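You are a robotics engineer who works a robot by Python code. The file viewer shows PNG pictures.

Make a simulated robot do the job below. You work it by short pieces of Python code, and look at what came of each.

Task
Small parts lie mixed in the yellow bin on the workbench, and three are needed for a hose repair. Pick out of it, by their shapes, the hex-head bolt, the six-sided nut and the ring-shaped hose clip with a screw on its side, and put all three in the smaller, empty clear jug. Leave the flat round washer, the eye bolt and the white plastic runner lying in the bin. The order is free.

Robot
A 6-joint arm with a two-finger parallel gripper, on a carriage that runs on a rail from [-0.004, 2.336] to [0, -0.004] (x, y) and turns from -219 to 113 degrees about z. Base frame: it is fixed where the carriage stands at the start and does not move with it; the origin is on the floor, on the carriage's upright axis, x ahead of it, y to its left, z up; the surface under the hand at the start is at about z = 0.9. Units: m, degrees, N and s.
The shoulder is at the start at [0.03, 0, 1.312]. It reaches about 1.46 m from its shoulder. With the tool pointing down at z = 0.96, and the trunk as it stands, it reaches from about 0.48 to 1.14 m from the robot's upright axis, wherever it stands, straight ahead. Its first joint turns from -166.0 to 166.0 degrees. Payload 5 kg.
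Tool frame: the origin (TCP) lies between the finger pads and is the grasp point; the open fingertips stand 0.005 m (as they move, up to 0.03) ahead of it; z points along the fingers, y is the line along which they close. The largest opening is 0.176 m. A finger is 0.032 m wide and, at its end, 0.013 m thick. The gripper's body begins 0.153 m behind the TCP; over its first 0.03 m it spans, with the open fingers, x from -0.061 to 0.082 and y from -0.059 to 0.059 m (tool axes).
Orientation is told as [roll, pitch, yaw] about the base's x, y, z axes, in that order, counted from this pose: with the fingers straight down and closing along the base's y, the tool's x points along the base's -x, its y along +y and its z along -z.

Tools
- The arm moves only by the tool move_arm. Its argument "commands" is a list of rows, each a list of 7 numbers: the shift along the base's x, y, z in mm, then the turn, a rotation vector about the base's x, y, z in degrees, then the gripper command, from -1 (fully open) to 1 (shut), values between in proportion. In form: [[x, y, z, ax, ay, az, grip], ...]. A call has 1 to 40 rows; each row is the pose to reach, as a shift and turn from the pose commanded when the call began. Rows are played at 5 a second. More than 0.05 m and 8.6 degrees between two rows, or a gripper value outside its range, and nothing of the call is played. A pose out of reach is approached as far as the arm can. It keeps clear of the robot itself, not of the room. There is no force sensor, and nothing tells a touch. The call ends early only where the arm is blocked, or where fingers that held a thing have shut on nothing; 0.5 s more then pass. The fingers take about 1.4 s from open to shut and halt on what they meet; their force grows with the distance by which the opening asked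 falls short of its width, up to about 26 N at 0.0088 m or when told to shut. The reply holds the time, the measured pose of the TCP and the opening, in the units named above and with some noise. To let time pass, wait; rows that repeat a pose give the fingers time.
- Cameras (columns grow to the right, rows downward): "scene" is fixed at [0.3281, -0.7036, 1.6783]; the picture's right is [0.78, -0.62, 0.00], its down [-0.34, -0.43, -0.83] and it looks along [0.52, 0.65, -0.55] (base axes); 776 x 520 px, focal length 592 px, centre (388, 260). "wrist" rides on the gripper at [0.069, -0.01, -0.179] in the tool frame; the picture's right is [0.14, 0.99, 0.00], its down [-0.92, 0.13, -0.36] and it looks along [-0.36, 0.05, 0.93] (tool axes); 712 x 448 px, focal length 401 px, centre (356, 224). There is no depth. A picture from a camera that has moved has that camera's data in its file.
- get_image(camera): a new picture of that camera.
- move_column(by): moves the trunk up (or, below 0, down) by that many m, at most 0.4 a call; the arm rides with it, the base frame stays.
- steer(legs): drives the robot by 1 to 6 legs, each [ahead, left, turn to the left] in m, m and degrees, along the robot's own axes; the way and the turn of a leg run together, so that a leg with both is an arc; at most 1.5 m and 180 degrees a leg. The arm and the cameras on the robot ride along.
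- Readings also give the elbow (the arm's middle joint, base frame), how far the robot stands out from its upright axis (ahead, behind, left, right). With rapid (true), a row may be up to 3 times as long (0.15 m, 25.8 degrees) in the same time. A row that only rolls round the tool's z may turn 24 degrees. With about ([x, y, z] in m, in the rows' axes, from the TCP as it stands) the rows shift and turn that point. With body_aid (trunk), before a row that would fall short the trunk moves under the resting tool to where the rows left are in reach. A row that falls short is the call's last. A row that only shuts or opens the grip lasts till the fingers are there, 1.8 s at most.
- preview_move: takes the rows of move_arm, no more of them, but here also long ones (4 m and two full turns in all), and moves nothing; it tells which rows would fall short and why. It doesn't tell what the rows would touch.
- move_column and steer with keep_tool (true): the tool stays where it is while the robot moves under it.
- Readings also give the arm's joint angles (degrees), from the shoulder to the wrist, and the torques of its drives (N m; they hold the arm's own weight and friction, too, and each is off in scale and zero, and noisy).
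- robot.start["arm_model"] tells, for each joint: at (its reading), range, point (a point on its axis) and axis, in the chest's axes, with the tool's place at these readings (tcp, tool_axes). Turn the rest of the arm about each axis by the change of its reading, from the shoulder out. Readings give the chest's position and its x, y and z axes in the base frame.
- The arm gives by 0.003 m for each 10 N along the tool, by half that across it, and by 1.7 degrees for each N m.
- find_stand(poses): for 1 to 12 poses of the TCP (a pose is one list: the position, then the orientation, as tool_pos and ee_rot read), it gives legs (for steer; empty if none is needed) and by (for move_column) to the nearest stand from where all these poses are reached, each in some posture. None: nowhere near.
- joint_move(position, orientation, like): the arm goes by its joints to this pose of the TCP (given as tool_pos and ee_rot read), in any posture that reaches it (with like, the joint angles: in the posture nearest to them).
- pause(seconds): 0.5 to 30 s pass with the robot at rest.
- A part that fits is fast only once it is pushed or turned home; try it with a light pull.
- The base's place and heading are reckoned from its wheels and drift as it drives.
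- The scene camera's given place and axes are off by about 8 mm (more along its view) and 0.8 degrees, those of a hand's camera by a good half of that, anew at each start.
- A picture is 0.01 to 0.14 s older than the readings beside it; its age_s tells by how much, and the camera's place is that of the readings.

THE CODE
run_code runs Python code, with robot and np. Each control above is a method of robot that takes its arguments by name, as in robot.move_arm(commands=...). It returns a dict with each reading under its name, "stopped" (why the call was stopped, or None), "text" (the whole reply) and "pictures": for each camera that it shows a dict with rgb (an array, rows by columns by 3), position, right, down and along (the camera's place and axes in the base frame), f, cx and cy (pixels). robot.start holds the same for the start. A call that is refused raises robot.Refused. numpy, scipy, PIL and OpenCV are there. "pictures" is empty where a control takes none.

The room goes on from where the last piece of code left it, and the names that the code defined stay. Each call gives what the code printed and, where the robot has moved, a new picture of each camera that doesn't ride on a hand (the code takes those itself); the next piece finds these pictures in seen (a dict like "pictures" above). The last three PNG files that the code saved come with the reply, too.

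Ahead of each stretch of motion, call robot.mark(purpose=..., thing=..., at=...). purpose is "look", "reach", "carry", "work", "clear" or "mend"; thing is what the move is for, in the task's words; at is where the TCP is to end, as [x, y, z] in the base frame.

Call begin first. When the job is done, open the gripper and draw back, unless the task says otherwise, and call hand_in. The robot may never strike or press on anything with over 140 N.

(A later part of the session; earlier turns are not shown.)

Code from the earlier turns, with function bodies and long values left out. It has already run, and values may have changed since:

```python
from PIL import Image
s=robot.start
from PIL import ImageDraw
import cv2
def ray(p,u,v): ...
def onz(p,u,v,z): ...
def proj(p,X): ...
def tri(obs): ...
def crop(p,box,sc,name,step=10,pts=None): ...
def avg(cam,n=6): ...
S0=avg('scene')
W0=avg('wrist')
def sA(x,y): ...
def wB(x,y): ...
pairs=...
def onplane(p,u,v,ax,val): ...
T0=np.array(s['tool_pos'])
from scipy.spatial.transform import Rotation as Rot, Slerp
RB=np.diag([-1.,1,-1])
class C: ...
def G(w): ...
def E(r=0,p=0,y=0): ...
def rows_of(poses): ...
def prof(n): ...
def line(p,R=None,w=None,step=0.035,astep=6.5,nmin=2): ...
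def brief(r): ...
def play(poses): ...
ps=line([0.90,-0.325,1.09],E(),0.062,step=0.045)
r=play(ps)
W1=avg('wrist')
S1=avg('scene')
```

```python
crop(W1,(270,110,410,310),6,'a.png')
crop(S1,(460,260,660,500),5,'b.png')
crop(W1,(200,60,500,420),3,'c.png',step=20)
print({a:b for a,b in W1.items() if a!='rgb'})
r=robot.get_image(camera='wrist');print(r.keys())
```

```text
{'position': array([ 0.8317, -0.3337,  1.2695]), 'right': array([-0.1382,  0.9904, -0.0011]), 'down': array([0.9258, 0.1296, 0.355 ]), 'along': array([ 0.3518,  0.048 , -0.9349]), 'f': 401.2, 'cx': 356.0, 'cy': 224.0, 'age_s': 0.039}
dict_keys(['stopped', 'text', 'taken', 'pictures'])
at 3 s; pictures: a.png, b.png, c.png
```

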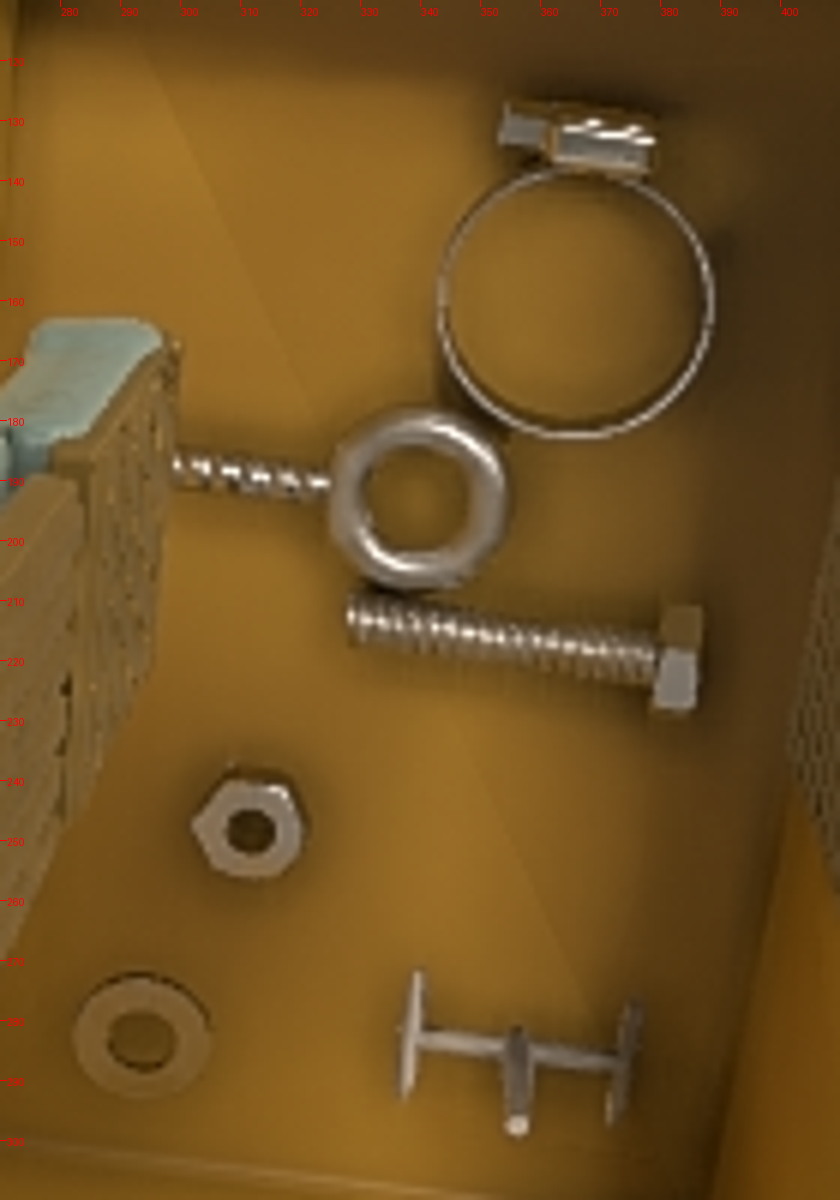

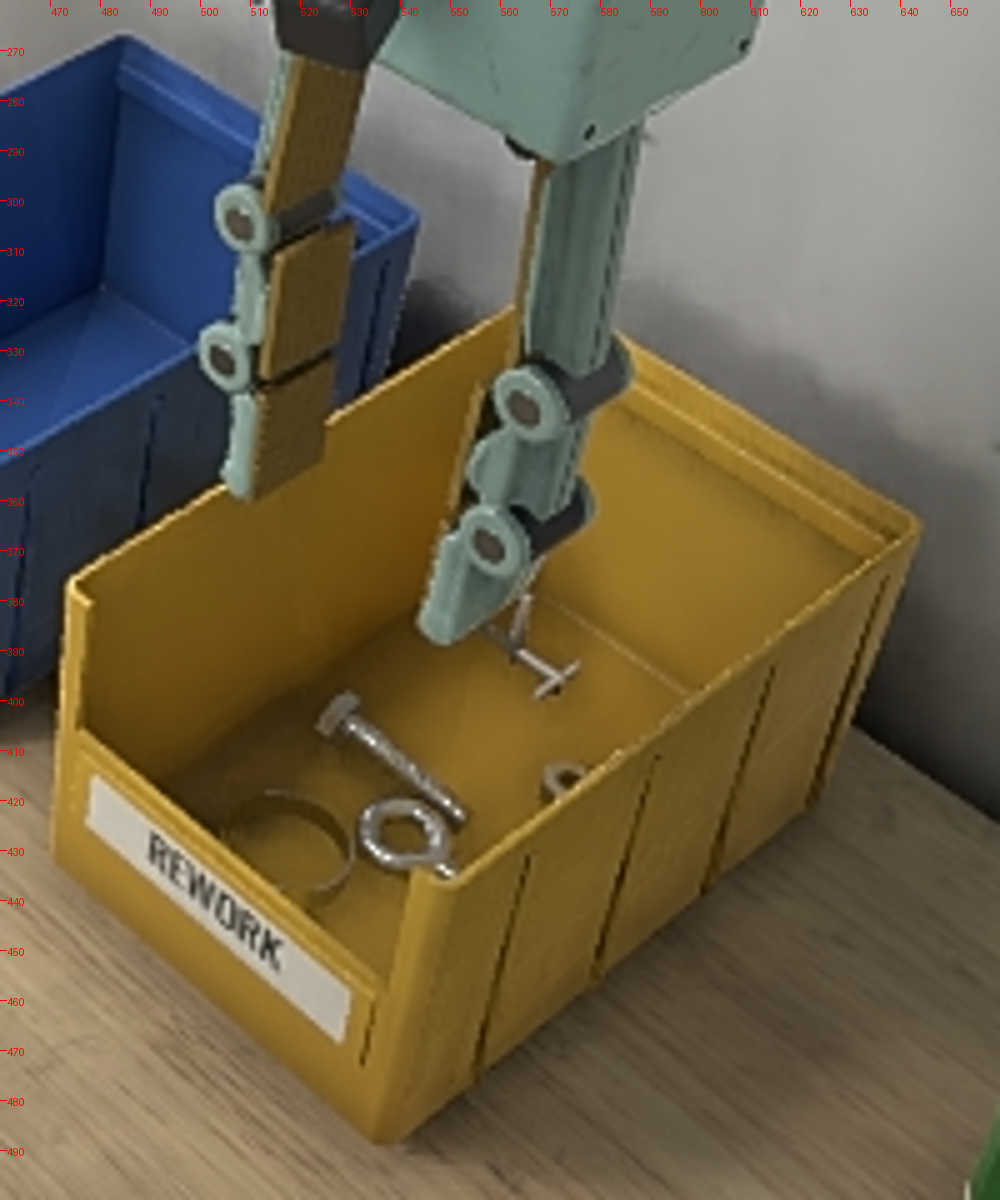

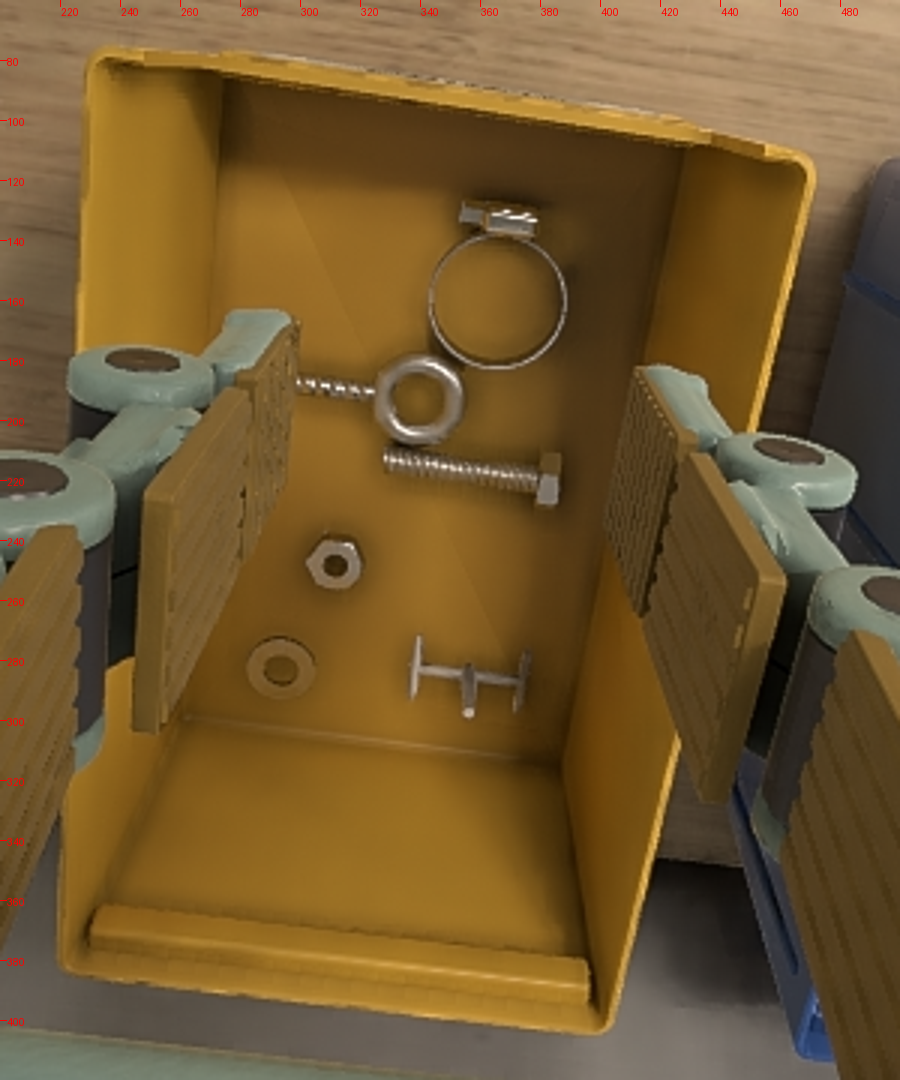

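```python
from scipy.optimize import least_squares
# nominal camera in tool frame from W0 at the start pose
def camR(p): 
    M=np.stack([p['right'],p['down'],p['along']],1);U,_,V=np.linalg.svd(M);return U@V
Rtc=RB.T@camR(W0); ptc=RB.T@(W0['position']-T0)
print(ptc,Rtc.T)
def toolof(p):
    Rt=camR(p)@Rtc.T; return np.array(p['position'])-Rt@ptc,Rt
print(toolof(W1)[0],Rot.from_matrix(toolof(W1)[1]@RB.T).as_euler('xyz',degrees=True))
V={'S':S0,'W0':W0,'W1':W1}
def a_(x,y): return ('S',460+x/6,340+y/6)
def b_(x,y): return ('W0',380+x/6,275+y/6)
def c_(x,y): return ('W1',270+x/6,110+y/6)
def d_(x,y): return ('W1',200+x/3,60+y/3)
def e_(x,y): return ('S',460+x/5,260+y/5)
def h_(n,x,y): return (n,x/2,y/2)
PT={'eye':[a_(482,521),b_(414,411),c_(419,498)],
'nut':[a_(678,458),b_(295,582),c_(251,832)],
'runtip':[a_(631,236),b_(460,768),c_(517,1125)],
'btip':[a_(555,502),b_(366,473),c_(349,613)],
'bhead':[a_(405,378),b_(564,502),c_(679,661)],
'cFR':[a_(540,583),b_(290,352),d_(93,54)],
'cFL':[e_(72,582),b_(958,432),d_(810,160)],
'cBR':[e_(918,523),d_(65,968)],
'k0':[h_('W0',600,633),h_('W1',163,288)],
'k1':[h_('S',809,865),h_('W1',1052,18)],
'k2':[h_('S',685,941),h_('W0',1181,352)],
'k3':[h_('S',582,962),h_('W0',1264,256)],
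'k4':[h_('S',464,975),h_('W0',1375,147)],
'k5':[h_('S',488,917),h_('W0',1402,216)],
'washer':[b_(220,686),c_(142,1040)]}
# gripper obs: (view, pose view, opening, kind, sx, sy, u, v)
GO=[('W0','W0',.176,'j1',1,-1,78,175.5),('W0','W0',.176,'j1',1,1,615.5,250.5),
('W0','W0',.176,'tip',1,1,531,211.5),('W0','W0',.176,'tip',-1,1,511.5,266),('W0','W0',.176,'tip',1,-1,176,161),('W0','W0',.176,'tip',-1,-1,177,221.5),
('S','W0',.176,'j1',1,1,410+196/7,280+699/7),('S','W0',.176,'j2',1,1,410+208/7,280+393/7),('S','W0',.176,'tip',1,1,410+278/7,280+1022/7),
('W1','W1',.0618,'j1',1,-1,*d_(141,360)[1:]),('W1','W1',.0618,'j1',1,1,*d_(790,450)[1:]),
('W1','W1',.0618,'j2',1,-1,204.5,219),('W1','W1',.0618,'j2',1,1,503,259),
('W1','W1',.0618,'tip',1,-1,*c_(179,340)[1:]),('W1','W1',.0618,'tip',1,1,*d_(637,368)[1:]),
('W1','W1',.0618,'tip',-1,-1,*c_(152,662)[1:]),('W1','W1',.0618,'tip',-1,1,*d_(603,518)[1:]),
('S','W1',.0618,'j1',1,1,*e_(221,361)[1:]),('S','W1',.0618,'j1',1,-1,*e_(488,545)[1:]),
('S','W1',.0618,'j2',1,1,*e_(238,224)[1:]),('S','W1',.0618,'j2',1,-1,*e_(524,409)[1:]),('S','W1',.0618,'tip',1,1,*e_(253,498)[1:])]
def corr(p,x):
    R=camR(p);q=dict(p);q['position']=np.array(p['position'])+R@x[:3];R=R@Rot.from_rotvec(x[3:6]).as_matrix()
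    q['right'],q['down'],q['along']=R.T;return q
def BA(verbose=True):
    names=list(PT);ops=sorted({g[2] for g in GO})
    x0=np.r_[np.zeros(12),[.0155,.02,.016,.043,.092,.016,0.9],[0.02]*len(ops),np.concatenate([tri([(V[n],u,v) for n,u,v in PT[k]])[0] for k in names])]
    def res(x):
        cams={n:corr(p,x[:6] if n=='S' else x[6:12]) for n,p in V.items()}
        a,b,c,d1,d2,c2,zt=x[12:19];tips=dict(zip(ops,x[19:19+len(ops)]));P=x[19+len(ops):].reshape(-1,3)
        r=[x[:3]/[.006,.006,.012],x[3:6]/np.radians(.6),x[6:9]/[.003,.003,.006],x[9:12]/np.radians(.35)]
        for k,X in zip(names,P):
            for n,u,v in PT[k]: r.append((proj(cams[n],X)-[u,v])/0.6)
            if k[0]=='k': r.append([(X[2]-zt)/0.0003])
        for n,pv,w,kind,sx,sy,u,v in GO:
            t,R=toolof(V[pv])
            L={'tip':[sx*a,sy*w/2,tips[w]],'j1':[sx*b,sy*(w/2+c),tips[w]-d1],'j2':[sx*b,sy*(w/2+c2),tips[w]-d2]}[kind]
            r.append((proj(cams[n],t+R@L)-[u,v])/(1.5 if kind=='tip' else 0.8))
        return np.concatenate(r)
    o=least_squares(res,x0,loss='soft_l1',x_scale=0.01);x=o.x
    sd=np.sqrt(np.diag(np.linalg.inv(o.jac.T@o.jac)))
    P=dict(zip(names,x[19+len(ops):].reshape(-1,3)))
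    if verbose:
        print('rms',np.sqrt(np.mean(o.fun**2)),'max',np.abs(o.fun).max())
        print('scene',x[:3],np.degrees(x[3:6]),'wrist',x[6:9],np.degrees(x[9:12]),'sd',sd[6:9],np.degrees(sd[9:12]))
        print('geom',x[12:19],sd[12:19],dict(zip(ops,x[19:19+len(ops)].round(4))),sd[19:19+len(ops)])
        for (k,X),e in zip(P.items(),sd[19+len(ops):].reshape(-1,3)): print(k,X,e)
    return x,P,o
X,P,o=BA()
print(o.fun.round(1))
cw=lambda p:corr(p,X[6:12]); cs=lambda p:corr(p,X[:6])
```

```text
[ 0.0695 -0.0099 -0.179 ] [[ 0.1392  0.9903 -0.0004]
 [-0.9228  0.1296 -0.3629]
 [-0.3593  0.0509  0.9318]]
[ 0.8998 -0.3244  1.0899] [-0.1541  0.4661 -0.0594]
rms 0.4306838753954503 max 1.7368231747544391
scene [0.0021 0.0014 0.0141] [-0.1838 -0.2693 -0.4407] wrist [ 0.0015  0.001  -0.0012] [ 0.1131  0.2078 -0.3579] sd [0.0003 0.0016 0.0041] [0.1214 0.091  0.0858]
geom [0.0156 0.0167 0.0182 0.043  0.0926 0.0194 0.892 ] [0.0003 0.0005 0.0004 0.0011 0.0012 0.0004 0.0048] {0.0618: np.float64(0.035), 0.176: np.float64(0.0102)} [0.0046 0.0045]
eye [ 0.9406 -0.3317  0.9024] [0.001  0.0006 0.0051]
nut [ 1.0015 -0.3517  0.9035] [0.0014 0.0007 0.0052]
runtip [ 1.0356 -0.3021  0.9293] [0.0017 0.0007 0.0054]
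btip [ 0.9609 -0.3404  0.9039] [0.0011 0.0006 0.0051]
bhead [ 0.9598 -0.2867  0.908 ] [0.0012 0.0008 0.0053]
cFR [ 0.846  -0.4056  1.0168] [0.0006 0.0005 0.0047]
cFL [ 0.845  -0.2601  1.0185] [0.0006 0.0006 0.0048]
cBR [ 1.0753 -0.4041  1.0177] [0.0018 0.0006 0.005 ]
k0 [ 0.9315 -0.578   0.892 ] [0.001  0.0011 0.0048]
k1 [ 0.7619 -0.198   0.892 ] [0.0008 0.001  0.0048]
k2 [ 0.6397 -0.196   0.892 ] [0.001  0.0015 0.0048]
k3 [ 0.5677 -0.164   0.892 ] [0.001  0.0017 0.0048]
k4 [ 0.4918 -0.1201  0.892 ] [0.0011 0.0019 0.0048]
k5 [ 0.5297 -0.0835  0.892 ] [0.001  0.002  0.0048]
washer [ 1.0432 -0.366   0.9037] [0.0033 0.0009 0.0072]
[ 0.4  0.2  1.2 -0.3 -0.4 -0.7  0.5  0.3 -0.2  0.3  0.6 -1.   0.   0.
 -0.1  0.1  0.1 -0.1  1.3 -0.1  0.1  0.2  0.4 -0.4  0.3 -0.2  0.2 -0.3
 -0.   0.   0.4 -0.2  0.3 -0.4 -0.   0.   0.2 -0.5 -0.5 -0.2  0.2 -0.1
 -1.2  0.2  0.9 -0.5 -0.7  0.5 -1.   0.1  0.2  0.3 -0.3  0.1 -0.1  0.2
 -0.   0.1  0.   0.2 -0.  -0.1 -0.   0.1  0.3  0.1  0.1  0.  -0.3 -0.2
 -0.3  0.1  0.   0.1 -0.2 -0.  -0.2 -0.   0.1  0.1  0.1  0.1  0.   0.1
  0.2  0.1  0.1  0.  -1.3  1.7  0.5 -0.6  0.3  0.1  0.4 -0.4 -1.4 -0.
 -0.1  0.2 -0.7  0.  -0.7 -0.2  0.1  0.1  0.5 -0.2  0.3 -0.3 -0.1  0.
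 -0.1  0.7  0.4 -0.3  0.4  0.2  0.2 -0.2 -0.7 -0.2 -0.3 -0.6 -0.1  0.8
 -0.1 -0.3 -0.1  0.3 -0.1 -0.  -0.4  0.3 -0.2  0.3]
at 3 s; pictures: none, as the robot has not moved
```

```python
def BA(verbose=True):
    names=list(PT);ops=sorted({g[2] for g in GO});wn=[n for n in V if n!='S']
    x0=np.r_[np.zeros(12),[.0155,.02,.016,.043,.092,.016,0.9],[0.02]*len(ops),np.concatenate([tri([(V[n],u,v) for n,u,v in PT[k]])[0] for k in names]),np.zeros(6*len(wn))]
    i0=19+len(ops);i1=i0+3*len(names)
    def res(x):
        e=dict(zip(wn,x[i1:].reshape(-1,6)))
        V2={n:(p if n=='S' else corr(p,e[n])) for n,p in V.items()}
        cams={n:corr(p,x[:6] if n=='S' else x[6:12]) for n,p in V2.items()}
        a,b,c,d1,d2,c2,zt=x[12:19];tips=dict(zip(ops,x[19:i0]));P=x[i0:i1].reshape(-1,3)
        r=[x[:3]/[.006,.006,.012],x[3:6]/np.radians(.6),x[6:9]/[.003,.003,.006],x[9:12]/np.radians(.35),[(tips[.176]-.005)/.0005]]
        for n in wn: r.append(e[n]/[.0004,.0004,.0004,.001,.001,.001])
        for k,X in zip(names,P):
            for n,u,v in PT[k]: r.append((proj(cams[n],X)-[u,v])/0.5)
            if k[0]=='k': r.append([(X[2]-zt)/0.0003])
        tl={n:toolof(V2[n]) for n in wn}
        for n,pv,w,kind,sx,sy,u,v in GO:
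            t,R=tl[pv]
            L={'tip':[sx*a,sy*w/2,tips[w]],'j1':[sx*b,sy*(w/2+c),tips[w]-d1],'j2':[sx*b,sy*(w/2+c2),tips[w]-d2]}[kind]
            r.append((proj(cams[n],t+R@L)-[u,v])/(1.2 if kind=='tip' else 0.7))
        return np.concatenate(r)
    o=least_squares(res,x0,loss='soft_l1',x_scale=0.01,max_nfev=30);x=o.x
    sd=np.sqrt(np.diag(np.linalg.inv(o.jac.T@o.jac)))
    P=dict(zip(names,x[i0:i1].reshape(-1,3)))
    if verbose:
        print('rms',np.sqrt(np.mean(o.fun**2)),'max',np.abs(o.fun).max())
        print('scene',x[:3],np.degrees(x[3:6]),'wrist',x[6:9],np.degrees(x[9:12]),'sd',sd[6:9],np.degrees(sd[9:12]))
        print('geom',x[12:19],sd[12:19],ops,x[19:i0],sd[19:i0])
        for (k,X),e in zip(P.items(),sd[i0:i1].reshape(-1,3)): print(k,X,e)
    return x,P,o
X,P,o=BA()
def ortho(p,z,xr,yr,res=0.0002):
    xs=np.arange(xr[0],xr[1],res)+res/2;ys=np.arange(yr[0],yr[1],res)+res/2
    XX,YY=np.meshgrid(xs,ys,indexing='ij')
    uv=proj(p,np.stack([XX,YY,np.full_like(XX,z)],-1)).astype(np.float32)-0.5
    im=Image.fromarray(cv2.remap(p['rgb'],uv[...,0],uv[...,1],cv2.INTER_CUBIC));d=ImageDraw.Draw(im)
    f=lambda x,y:((y-yr[0])/res,(x-xr[0])/res)
    st=0.01 if res<0.0003 else 0.05
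    for x in np.arange(np.ceil(xr[0]/st)*st,xr[1],st): d.line([f(x,yr[0]),f(x,yr[0]+8*res)],fill='red');d.text((10,f(x,0)[1]-5),'%.2f'%x,fill='red')
    for y in np.arange(np.ceil(yr[0]/st)*st,yr[1],st): d.line([f(xr[0],y),f(xr[0]+8*res,y)],fill='red');d.text((f(0,y)[0]-12,10),'%.2f'%y,fill='red')
    return im,d,f
def foot(d,f,c,yaw,w,col='cyan'):
    R=E(0,0,yaw).as_matrix()[:2,:2]
    for sg in(1,-1):
        for hw,th,cl in((.016,.013,col),(.018,.031,'blue')):
            pts=[np.array(c[:2])+R@[a,sg*b] for a,b in[(-hw,w/2),(hw,w/2),(hw,w/2+th),(-hw,w/2+th),(-hw,w/2)]]
            d.line([f(*q) for q in pts],fill=cl)
w1=cw(W1)
for nm,q,z in [('ring',c_(577,303),0.911),('ringL',c_(441,300),0.911),('ringR',c_(712,305),0.911),('ringT',c_(577,169),0.911),('ringB',c_(575,435),0.911),('flFR',d_(224,80),.902),('flFL',d_(683,150),.902),('flBL',d_(562,762),.902),('flBR',d_(185,717),.902)]:
    print(nm,onz(w1,*q[1:],z))
im,d,f=ortho(w1,0.907,(0.83,1.09),(-0.42,-0.245))
foot(d,f,[0.905,-0.31],0,0.05)
im.save('a.png')
```

```text
rms 0.6131873311026499 max 4.074563293270529
scene [ 0.001  -0.0016  0.013 ] [-0.0547 -0.171  -0.5712] wrist [ 0.0016  0.0025 -0.0065] [-0.0472  0.1783 -0.3681] sd [0.0004 0.0008 0.001 ] [0.1976 0.1256 0.0817]
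geom [0.0156 0.017  0.018  0.0433 0.0924 0.0194 0.9009] [0.0003 0.0005 0.0004 0.001  0.001  0.0003 0.0033] [0.0618, 0.176] [0.0291 0.0047] [0.0009 0.0007]
eye [ 0.94   -0.3324  0.9116] [0.0014 0.001  0.0036]
nut [ 1.0006 -0.3523  0.913 ] [0.0018 0.001  0.0039]
runtip [ 1.0344 -0.3029  0.9388] [0.0021 0.0011 0.004 ]
btip [ 0.9602 -0.341   0.9132] [0.0015 0.001  0.0037]
bhead [ 0.9591 -0.2877  0.9172] [0.0015 0.0011 0.0039]
cFR [ 0.8456 -0.4058  1.0249] [0.0009 0.0007 0.0027]
cFL [ 0.8446 -0.2609  1.0265] [0.0009 0.0009 0.0028]
cBR [ 1.0738 -0.4044  1.0266] [0.0022 0.0009 0.0035]
k0 [ 0.9311 -0.5779  0.9009] [0.0014 0.0014 0.0033]
k1 [ 0.7623 -0.1995  0.9009] [0.0011 0.0014 0.0033]
k2 [ 0.6404 -0.1978  0.9009] [0.0011 0.0018 0.0033]
k3 [ 0.5687 -0.1661  0.9009] [0.0012 0.0021 0.0033]
k4 [ 0.4933 -0.1227  0.9009] [0.0015 0.0025 0.0033]
k5 [ 0.531  -0.0862  0.9009] [0.0013 0.0026 0.0033]
washer [ 1.0418 -0.3666  0.9137] [0.0034 0.0011 0.0062]
ring [ 0.906  -0.3119  0.911 ]
ringL [ 0.9086 -0.3325  0.911 ]
ringR [ 0.9033 -0.2913  0.911 ]
ringT [ 0.8859 -0.315   0.911 ]
ringB [ 0.9266 -0.309   0.911 ]
flFR [ 0.8545 -0.4015  0.902 ]
flFL [ 0.8544 -0.2636  0.902 ]
flBL [ 1.0716 -0.2624  0.902 ]
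flBR [ 1.0727 -0.3994  0.902 ]
at 3 s; pictures: a.png
```

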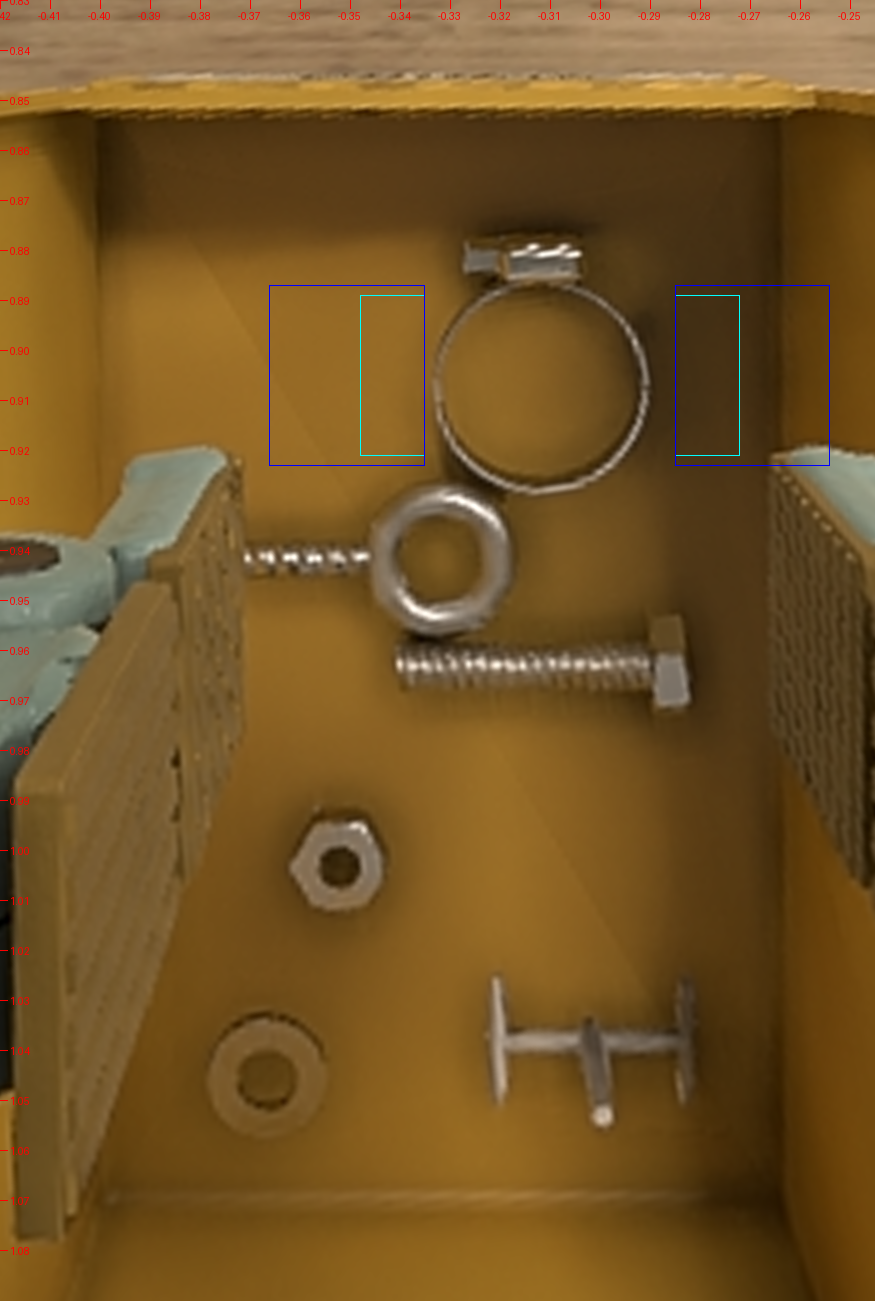

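```python
robot.mark(purpose='reach',thing='hose clip',at=[0.903,-0.329,0.963])
ps=line([0.903,-0.329,0.963],E(0,0,-8),0.022,step=0.03)
n=len(ps);ps=[(p,R,0.062+(0.022-0.062)*min(1,(i+1)/2)) for i,(p,R,w) in enumerate(ps)]
r=play(ps)
W2=avg('wrist');S2=avg('scene')
print(toolof(W2)[0],Rot.from_matrix(toolof(W2)[1]@RB.T).as_euler('xyz',degrees=True))
crop(W2,(0,0,712,448),2,'a.png',step=50)
crop(W2,(280,120,460,320),5,'b.png')
crop(S2,(460,320,620,480),6,'c.png')
```

```text
t 4.4 pos [0.902, -0.3282, 0.9631] rot [-0.1, 0.1, -8.1] w 0.0214 stopped None
  q [20.6, 58.9, 0.0, 78.4, -0.1, 42.8, -12.4] tq [7.17, -84.32, 3.51, -17.72, -0.34, -0.1, -0.32]
[ 0.9035 -0.3279  0.9619] [-0.0743  0.0745 -8.1849]
at 4 s; pictures: scene, a.png, b.png, c.png
```

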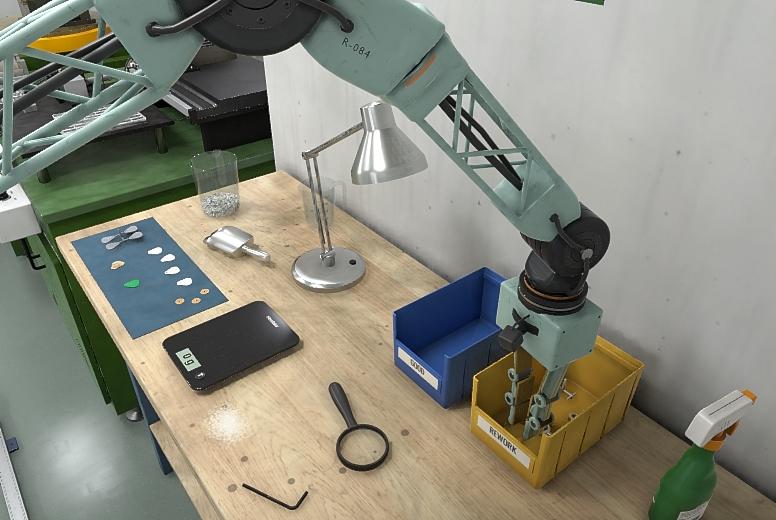

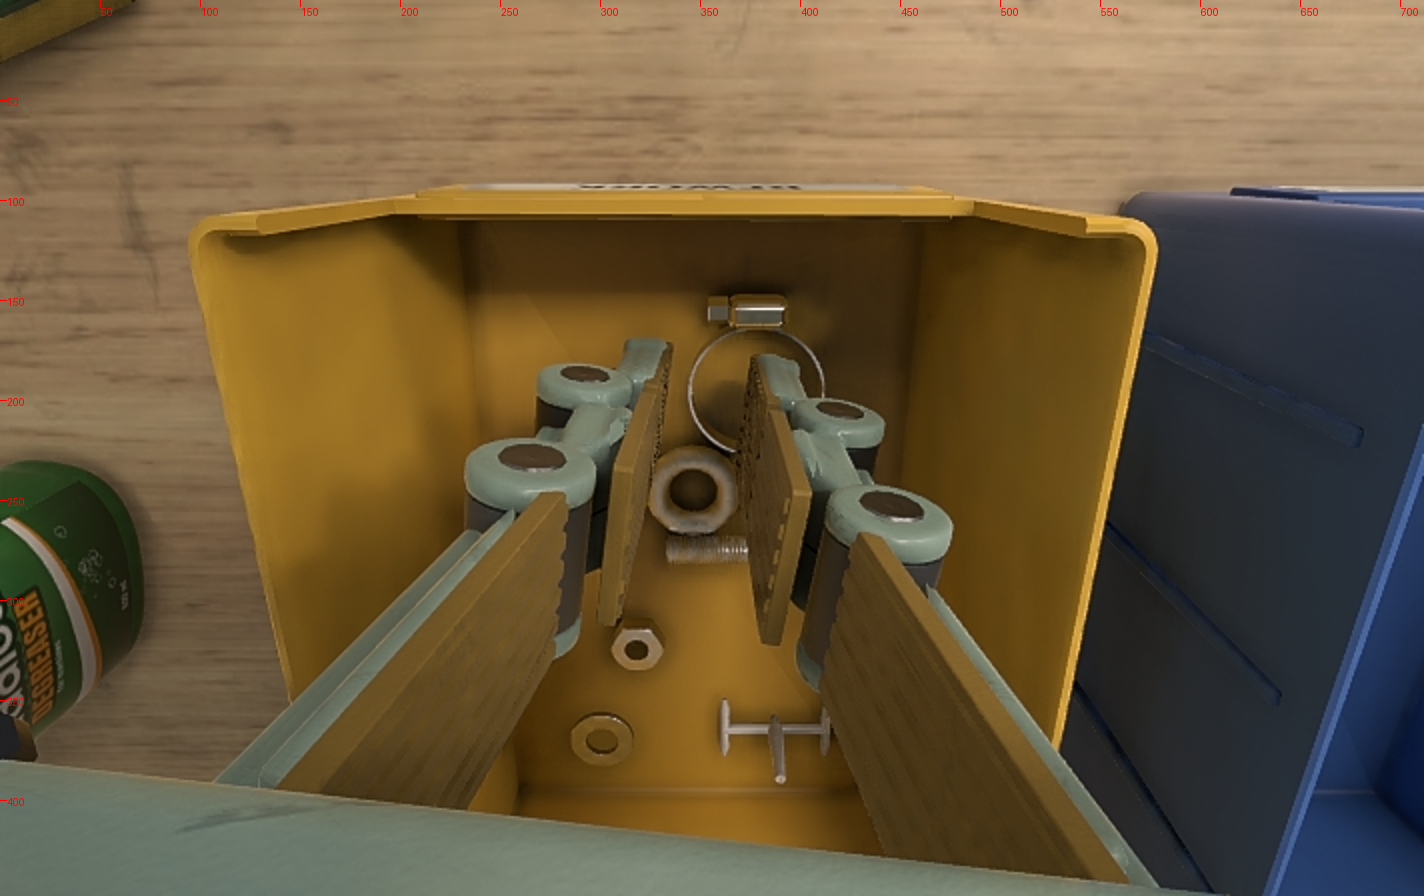

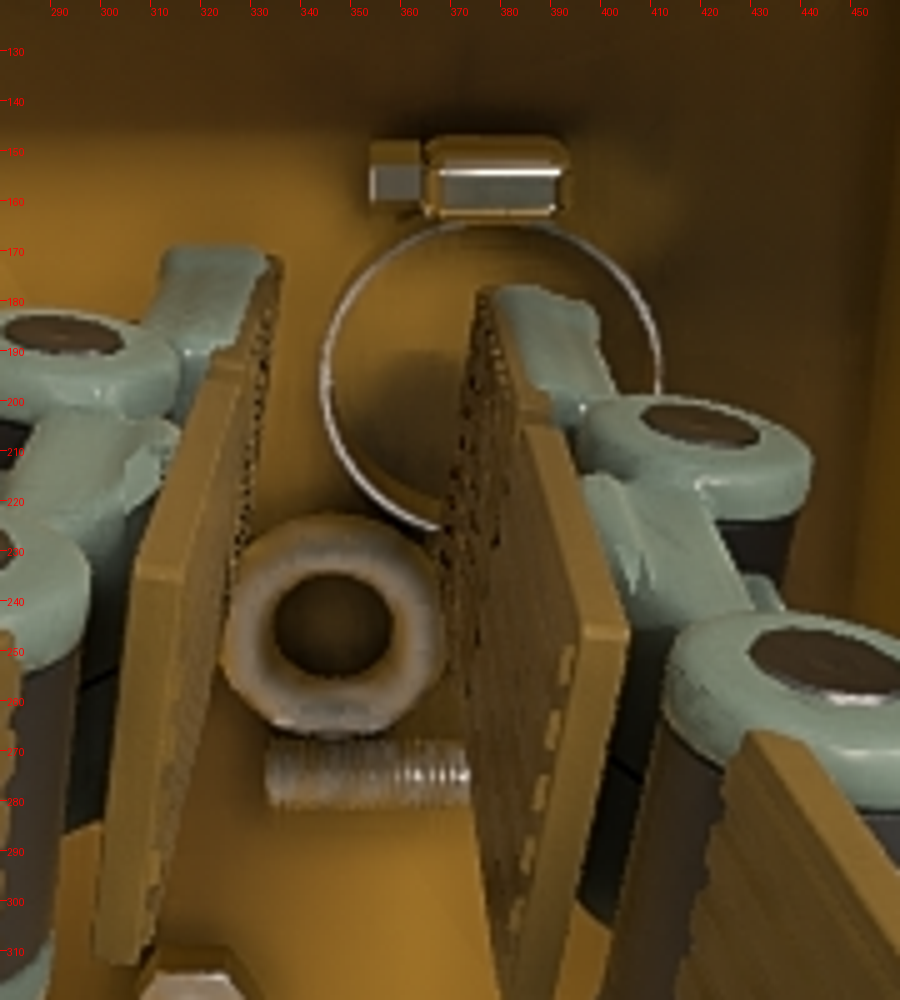

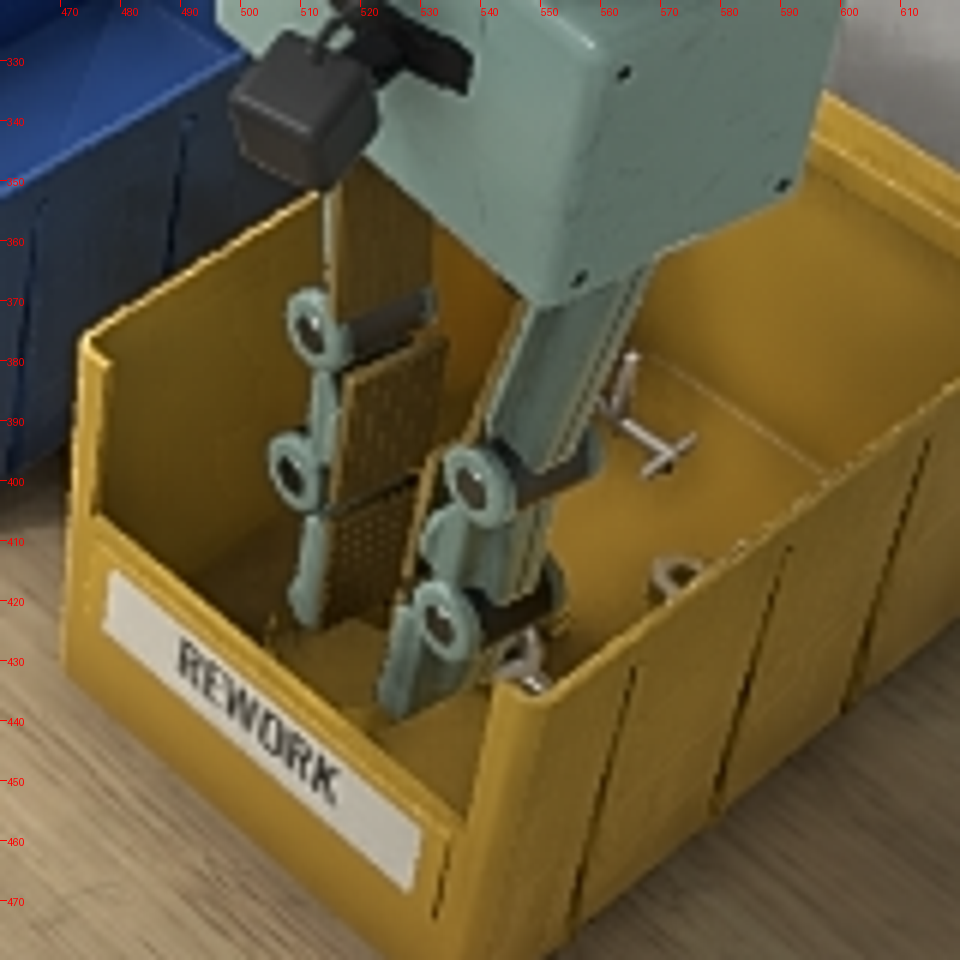

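```python
for i in range(4): print(robot.get_image(camera='wrist')['pictures']['wrist']['position'])
V['W2']=W2
def f_(x,y): return ('W2',280+x/5,120+y/5)
def g_(x,y): return ('S',460+x/6,320+y/6)
PT['eye'].append(f_(333,626));PT['btip'].append(f_(267,774))
PT['nut'].append(h_('W2',637,650));PT['washer'].append(h_('W2',602,741));PT['runtip'].append(h_('W2',780.5,778))
PT['cFR'].append(h_('W2',201,228));PT['cFL'].append(h_('W2',1147,231))
PT['screw']=[c_(501,123),f_(370,175)]
GO+=[('W2','W2',.0214,'j1',1,-1,292.3,186.8),('W2','W2',.0214,'j1',1,1,*f_(701,425)[1:]),('W2','W2',.0214,'j2',1,-1,265.7,228.5),('W2','W2',.0214,'j2',1,1,445.7,253),
('W2','W2',.0214,'tip',1,-1,*f_(283,258)[1:]),('W2','W2',.0214,'tip',1,1,*f_(479,288)[1:]),
('S','W2',.0214,'j1',1,1,*g_(291,471)[1:]),('S','W2',.0214,'j1',1,-1,*g_(439,623)[1:]),('S','W2',.0214,'j2',1,1,*g_(311,331)[1:]),('S','W2',.0214,'j2',1,-1,*g_(473,489)[1:])]
X,P,o=BA()
from scipy.ndimage import map_coordinates
def ringfit(p,z,c0=(0.9055,-0.312),angs=np.arange(0,360,6)):
    g=p['rgb'][...,2].astype(float);pts=[]
    rs=np.arange(0.017,0.0245,0.0001)
    for a in np.radians(angs):
        Q=np.stack([c0[0]+rs*np.cos(a),c0[1]+rs*np.sin(a),np.full_like(rs,z)],1);uv=proj(p,Q)-0.5
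        v=map_coordinates(g,[uv[:,1],uv[:,0]],order=3);pts.append(Q[v.argmax(),:2])
    pts=np.array(pts)
    return least_squares(lambda x:np.linalg.norm(pts-x[:2],axis=1)-x[2],[*c0,.02],loss='cauchy',f_scale=.0003).x
for z in(0.908,0.912,0.916,0.92):
    print(z,ringfit(cw(W1),z),ringfit(cw(W2),z,angs=np.r_[np.arange(100,160,5),np.arange(210,315,5)]))
t,R=toolof(W2)
im,d,f=ortho(cw(W2),0.915,(0.86,0.98),(-0.37,-0.26),res=0.000125)
foot(d,f,t,-8.15,0.0214);im.save('a.png')
```

```text
[ 0.8336 -0.3276  1.141 ]
[ 0.8336 -0.3276  1.141 ]
[ 0.8336 -0.3276  1.141 ]
[ 0.8336 -0.3276  1.141 ]
rms 0.950182054589096 max 6.045834455332624
scene [ 0.0013 -0.0021  0.0051] [-0.1188 -0.2185 -0.2058] wrist [ 0.0014  0.0027 -0.004 ] [ 0.1621  0.2125 -0.2109] sd [0.0003 0.0007 0.0015] [0.1501 0.0965 0.0926]
geom [0.0155 0.0161 0.0185 0.0412 0.0914 0.0196 0.8831] [0.0003 0.0005 0.0003 0.0011 0.0011 0.0002 0.006 ] [0.0214, 0.0618, 0.176] [0.0301 0.0311 0.0057] [0.0014 0.0014 0.0012]
eye [ 0.9431 -0.3316  0.9022] [0.001  0.0005 0.0023]
nut [ 1.0045 -0.352   0.9037] [0.0013 0.0006 0.0025]
runtip [ 1.0393 -0.3018  0.9289] [0.0017 0.0007 0.0025]
btip [ 0.9637 -0.3406  0.9042] [0.0012 0.0006 0.0025]
bhead [ 0.9625 -0.2863  0.9081] [0.0013 0.0008 0.0027]
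cFR [ 0.8476 -0.4056  1.0164] [0.0006 0.0005 0.0017]
cFL [ 0.8474 -0.2592  1.0191] [0.0006 0.0007 0.0019]
cBR [ 1.0797 -0.4051  1.0172] [0.0019 0.0007 0.0025]
k0 [ 0.9358 -0.5847  0.8831] [0.0019 0.004  0.006 ]
k1 [ 0.7621 -0.1932  0.8831] [0.0015 0.0023 0.006 ]
k2 [ 0.6428 -0.1874  0.883 ] [0.0014 0.0039 0.006 ]
k3 [ 0.5693 -0.1543  0.883 ] [0.001  0.0043 0.006 ]
k4 [ 0.4918 -0.1088  0.883 ] [0.0012 0.0049 0.006 ]
k5 [ 0.5308 -0.0714  0.883 ] [0.0011 0.0053 0.006 ]
washer [ 1.047  -0.3667  0.9019] [0.0031 0.0008 0.004 ]
screw [ 0.8815 -0.3268  0.9103] [0.0021 0.0005 0.0107]
0.908 [ 0.9064 -0.3118  0.0206] [ 0.9081 -0.3119  0.0206]
0.912 [ 0.9056 -0.312   0.0204] [ 0.9068 -0.3121  0.0203]
0.916 [ 0.9048 -0.3123  0.0202] [ 0.9056 -0.3123  0.0199]
0.92 [ 0.904  -0.3125  0.0199] [ 0.9044 -0.3126  0.0196]
at 4 s; pictures: a.png
```

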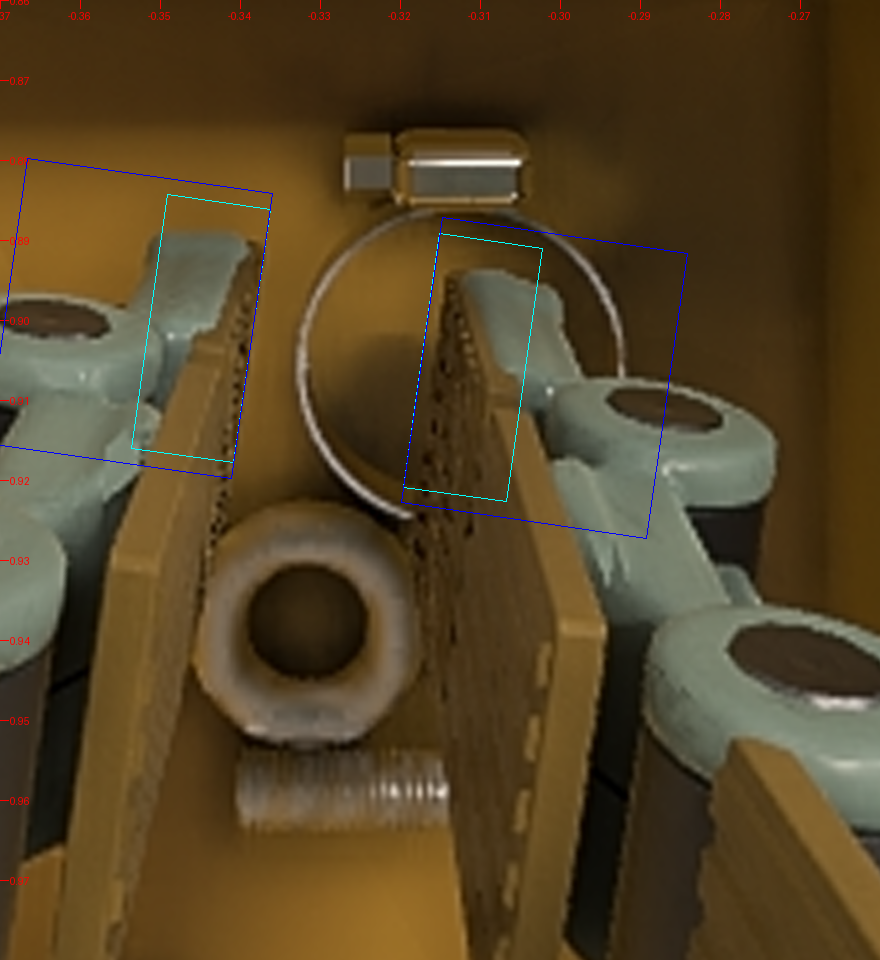

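```python
def BA(verbose=True,kprior=1e-5):
    names=list(PT);ops=sorted({g[2] for g in GO});wn=[n for n in V if n!='S']
    x0=np.r_[np.zeros(12),[.0155,.017,.018,.043,.092,.019,0.9],[0.02]*len(ops),np.concatenate([tri([(V[n],u,v) for n,u,v in PT[k]])[0] for k in names]),np.zeros(6*len(wn)),0,0]
    i0=19+len(ops);i1=i0+3*len(names)
    def res(x,lab=False):
        e=dict(zip(wn,x[i1:-2].reshape(-1,6)));labs=[]
        V2={n:(p if n=='S' else corr(p,e[n])) for n,p in V.items()}
        cams={n:corr(p,x[:6] if n=='S' else x[6:12]) for n,p in V2.items()}
        def pj(n,Q):
            c=cams[n];cc=np.array([c['cx'],c['cy']]);q=(proj(c,Q)-cc);return cc+q*(1+x[-2 if n=='S' else -1]*(q@q)/c['f']**2)
        a,b,c,d1,d2,c2,zt=x[12:19];tips=dict(zip(ops,x[19:i0]));P=x[i0:i1].reshape(-1,3)
        r=[x[:3]/[.006,.006,.012],x[3:6]/np.radians(.6),x[6:9]/[.003,.003,.006],x[9:12]/np.radians(.35),[(tips[.176]-.005)/.0005,(tips[.0618]-.03)/.0005],x[-2:]/kprior]
        for n in wn: r.append(e[n]/[.0006,.0006,.0006,.001,.001,.001])
        for k,X in zip(names,P):
            for n,u,v in PT[k]: r.append((pj(n,X)-[u,v])/(0.4 if k[0] not in 'cJL' else 1.5));labs.append((k,n,r[-1]))
            if k[0]=='k': r.append([(X[2]-zt)/0.0003])
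        tl={n:toolof(V2[n]) for n in wn}
        for n,pv,w,kind,sx,sy,u,v in GO:
            t,R=tl[pv]
            L={'tip':[sx*a,sy*w/2,tips[w]],'j1':[sx*b,sy*(w/2+c),tips[w]-d1],'j2':[sx*b,sy*(w/2+c2),tips[w]-d2]}[kind]
            r.append((pj(n,t+R@L)-[u,v])/(1.5 if kind=='tip' or n!='S' else 0.6));labs.append((kind,n,pv,sx,sy,r[-1]))
        return labs if lab else np.concatenate(r)
    o=least_squares(res,x0,method='lm');x=o.x
    sd=np.sqrt(np.diag(np.linalg.inv(o.jac.T@o.jac)))
    P=dict(zip(names,x[i0:i1].reshape(-1,3)))
    if verbose:
        print('chi2',np.sum(o.fun**2),'dof',len(o.fun)-len(x),'k',x[-2:],sd[-2:])
        print([l for l in res(x,True) if np.abs(l[-1]).max()>1.8])
        print('scene',x[:3],np.degrees(x[3:6]),'wrist',x[6:9],np.degrees(x[9:12]),'sd',sd[6:9],np.degrees(sd[9:12]))
        print('geom',x[12:19],sd[12:19],ops,x[19:i0],sd[19:i0])
        for (k,X),e in zip(P.items(),sd[i0:i1].reshape(-1,3)):
            if k[0]!='k':print(k,X,e)
    return x,P,o
BA(kprior=0.1)
X,P,o=BA()
for z in(0.908,0.912,0.916):
    print(z,ringfit(cw(W1),z),ringfit(cw(W2),z,angs=np.r_[np.arange(100,160,5),np.arange(210,315,5)]))
```

```text
chi2 40.03215192336156 dof 106 k [-0.0247 -0.0045] [0.0223 0.0047]
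[('washer', 'W0', array([-1.9731,  1.3817]))]
scene [ 0.001  -0.0015  0.0137] [-0.1023 -0.1509 -0.4475] wrist [ 0.0019  0.0027 -0.0056] [ 0.055   0.0731 -0.3219] sd [0.0004 0.0006 0.0009] [0.1284 0.1116 0.1097]
geom [0.0156 0.0166 0.0183 0.0427 0.0921 0.0196 0.8969] [0.0003 0.0005 0.0003 0.001  0.001  0.0003 0.0016] [0.0214, 0.0618, 0.176] [0.0287 0.03   0.0051] [0.0007 0.0004 0.0004]
eye [ 0.9419 -0.3321  0.9063] [0.0009 0.0006 0.0017]
nut [ 1.0029 -0.3523  0.908 ] [0.0012 0.0007 0.0018]
runtip [ 1.0374 -0.3023  0.9329] [0.0014 0.0007 0.0018]
btip [ 0.9624 -0.341   0.9084] [0.001  0.0006 0.0017]
bhead [ 0.9611 -0.2871  0.9122] [0.0011 0.0008 0.0019]
cFR [ 0.847  -0.4057  1.0192] [0.0007 0.0009 0.0017]
cFL [ 0.8465 -0.26    1.022 ] [0.0008 0.0013 0.0026]
cBR [ 1.078  -0.4051  1.0209] [0.0041 0.0014 0.0041]
washer [ 1.0448 -0.3668  0.9068] [0.0014 0.0007 0.0019]
screw [ 0.8813 -0.3274  0.9109] [0.0015 0.0006 0.0075]
chi2 41.692358529190585 dof 106 k [-0. -0.] [0. 0.]
[('washer', 'W0', array([-2.0149,  1.3994]))]
scene [ 0.0007 -0.0022  0.0115] [-0.1635 -0.146  -0.5129] wrist [ 0.0018  0.0027 -0.0057] [ 0.0495  0.1188 -0.3064] sd [0.0004 0.0006 0.0009] [0.1275 0.1056 0.1091]
geom [0.0156 0.0166 0.0182 0.0427 0.0922 0.0195 0.8963] [0.0003 0.0005 0.0003 0.001  0.001  0.0003 0.0015] [0.0214, 0.0618, 0.176] [0.0286 0.0299 0.0052] [0.0007 0.0004 0.0004]
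eye [ 0.9417 -0.332   0.9069] [0.0009 0.0006 0.0017]
nut [ 1.0024 -0.3522  0.9087] [0.0011 0.0006 0.0017]
runtip [ 1.0371 -0.3023  0.9332] [0.0014 0.0007 0.0018]
btip [ 0.9622 -0.3409  0.9089] [0.001  0.0006 0.0017]
bhead [ 0.9609 -0.2871  0.9124] [0.0011 0.0008 0.0019]
cFR [ 0.847  -0.4054  1.0194] [0.0007 0.0009 0.0017]
cFL [ 0.8465 -0.26    1.022 ] [0.0008 0.0013 0.0026]
cBR [ 1.0762 -0.4045  1.0224] [0.0038 0.0013 0.0038]
washer [ 1.0445 -0.3666  0.9071] [0.0014 0.0007 0.0019]
screw [ 0.8811 -0.3273  0.9116] [0.0015 0.0006 0.0075]
0.908 [ 0.9069 -0.3121  0.0207] [ 0.9084 -0.3119  0.0208]
0.912 [ 0.906  -0.3123  0.0205] [ 0.9071 -0.3121  0.0204]
0.916 [ 0.9052 -0.3125  0.0202] [ 0.9059 -0.3123  0.0201]
at 4 s; pictures: none, as the robot has not moved
```

```python
robot.mark(purpose='reach',thing='hose clip',at=[0.904,-0.3296,0.935])
r=play(line([0.904,-0.3296,0.935],step=0.012))
W3=avg('wrist')
print(toolof(W3)[0])
crop(W3,(280,120,460,320),5,'b.png')
```

```text
t 5.5 pos [0.9024, -0.3289, 0.9344] rot [-0.2, 0.0, -8.0] w 0.0214 stopped None
  q [20.6, 60.7, 0.0, 77.9, -0.2, 41.3, -12.4] tq [7.48, -87.67, 4.8, -14.29, -0.58, 0.07, -0.56]
[ 0.9036 -0.3291  0.9344]
at 5 s; pictures: scene, b.png
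```

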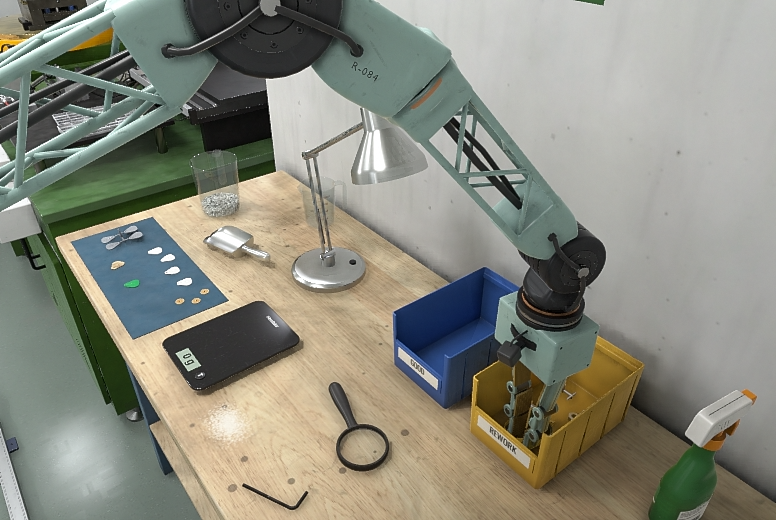

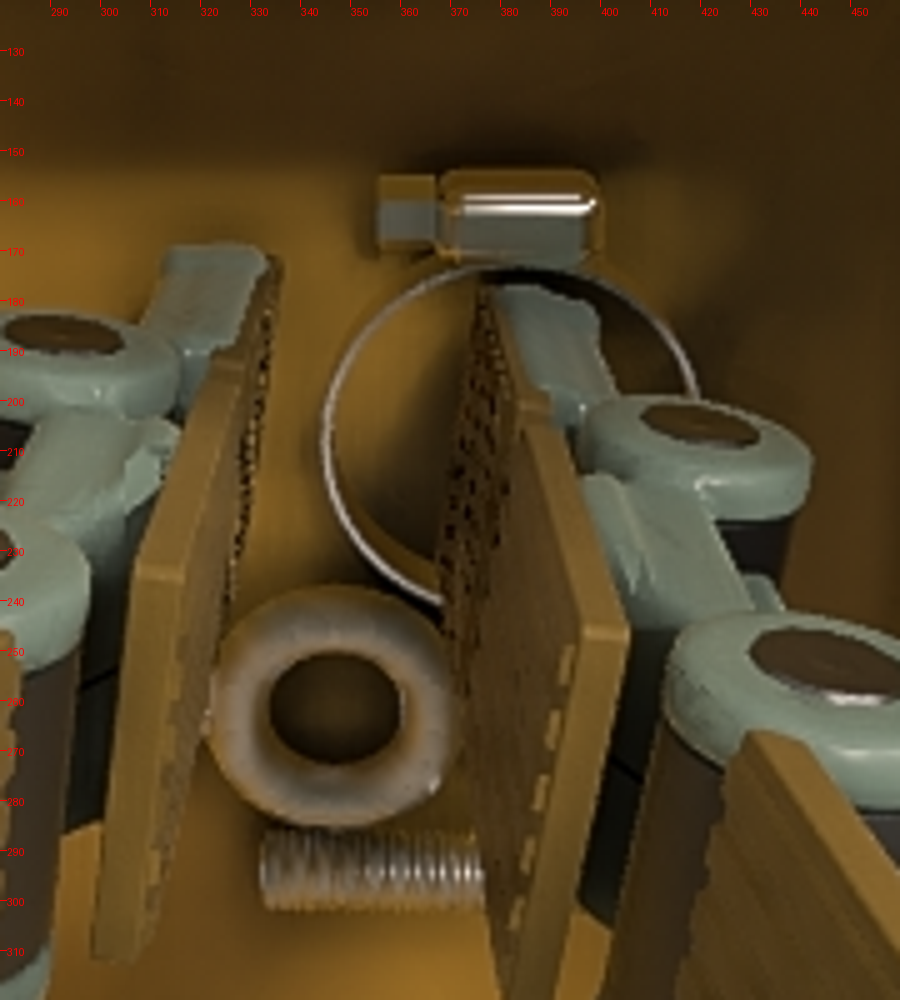

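```python
r=play([(C.p,C.R,0.0)])
W4=avg('wrist')
crop(W4,(280,120,460,320),5,'b.png')
sc=cs(S0)
base=onz(sc,328.5,262,0.918);print('post',base)
for az in(-30,-50,-70,-90,-105):
    n=np.array([-np.sin(np.radians(az)),np.cos(np.radians(az)),0]);print('az',az)
    for nm,(u,v) in {'elbow':(310,155),'top':(376,102),'rimc':(389,173)}.items():
        o_,d=ray(sc,u,v);tt=((base-o_)@n)/(d@n);print('  ',nm,o_+d*tt, 'shade dia %.3f'%(78/592*tt) if nm=='rimc' else '')
jb=onz(sc,320,220.5,0.897);print('jug base',jb)
for h in(.09,.1,.11,.12): print(h,proj(sc,jb+[0,0,h]))
print('dia',33/592*((jb+[0,0,.1]-sc['position'])@sc['along']))
print('back edge',onz(sc,281,170,.897),onz(sc,447,281,.897),onz(sc,775,503,.897),onz(cw(W1),50,301,.897))
crop(S0,(280,90,440,300),5,'c.png')
```

```text
t 6.2 pos [0.9024, -0.329, 0.9343] rot [-0.2, 0.0, -8.0] w 0.0116 stopped None
  q [20.6, 60.7, 0.0, 78.0, -0.2, 41.3, -12.4] tq [8.77, -87.09, 4.57, -14.66, -0.78, 0.02, -0.52]
post [0.9235 0.274  0.918 ]
az -30
   elbow [0.9023 0.2863 1.1824] 
   top [1.02   0.2183 1.287 ] 
   rimc [1.0433 0.2049 1.1327] shade dia 0.167
az -50
   elbow [0.9067 0.294  1.1786] 
   top [0.9965 0.187  1.3003] 
   rimc [1.0134 0.1669 1.1555] shade dia 0.160
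az -70
   elbow [0.9125 0.3041 1.1735] 
   top [0.9687 0.1499 1.316 ] 
   rimc [0.9786 0.1226 1.1821] shade dia 0.152
az -90
   elbow [0.9235 0.3231 1.164 ] 
   top [0.9235 0.0896 1.3415] 
   rimc [0.9235 0.0526 1.2243] shade dia 0.139
az -105
   elbow [0.948  0.3655 1.1428] 
   top [ 0.8465 -0.0132  1.385 ] 
   rimc [ 0.8335 -0.062   1.2931] shade dia 0.117
jug base [1.0294 0.4789 0.897 ]
0.09 [317.964  189.7205]
0.1 [317.7294 186.1744]
0.11 [317.4931 182.6019]
0.12 [317.2551 179.0029]
dia 0.08365757198759727
back edge [1.1015 0.8135 0.897 ] [1.1093 0.0749 0.897 ] [ 1.1122 -0.6319  0.897 ] [ 1.1109 -0.6287  0.897 ]
at 6 s; pictures: scene, b.png, c.png
```

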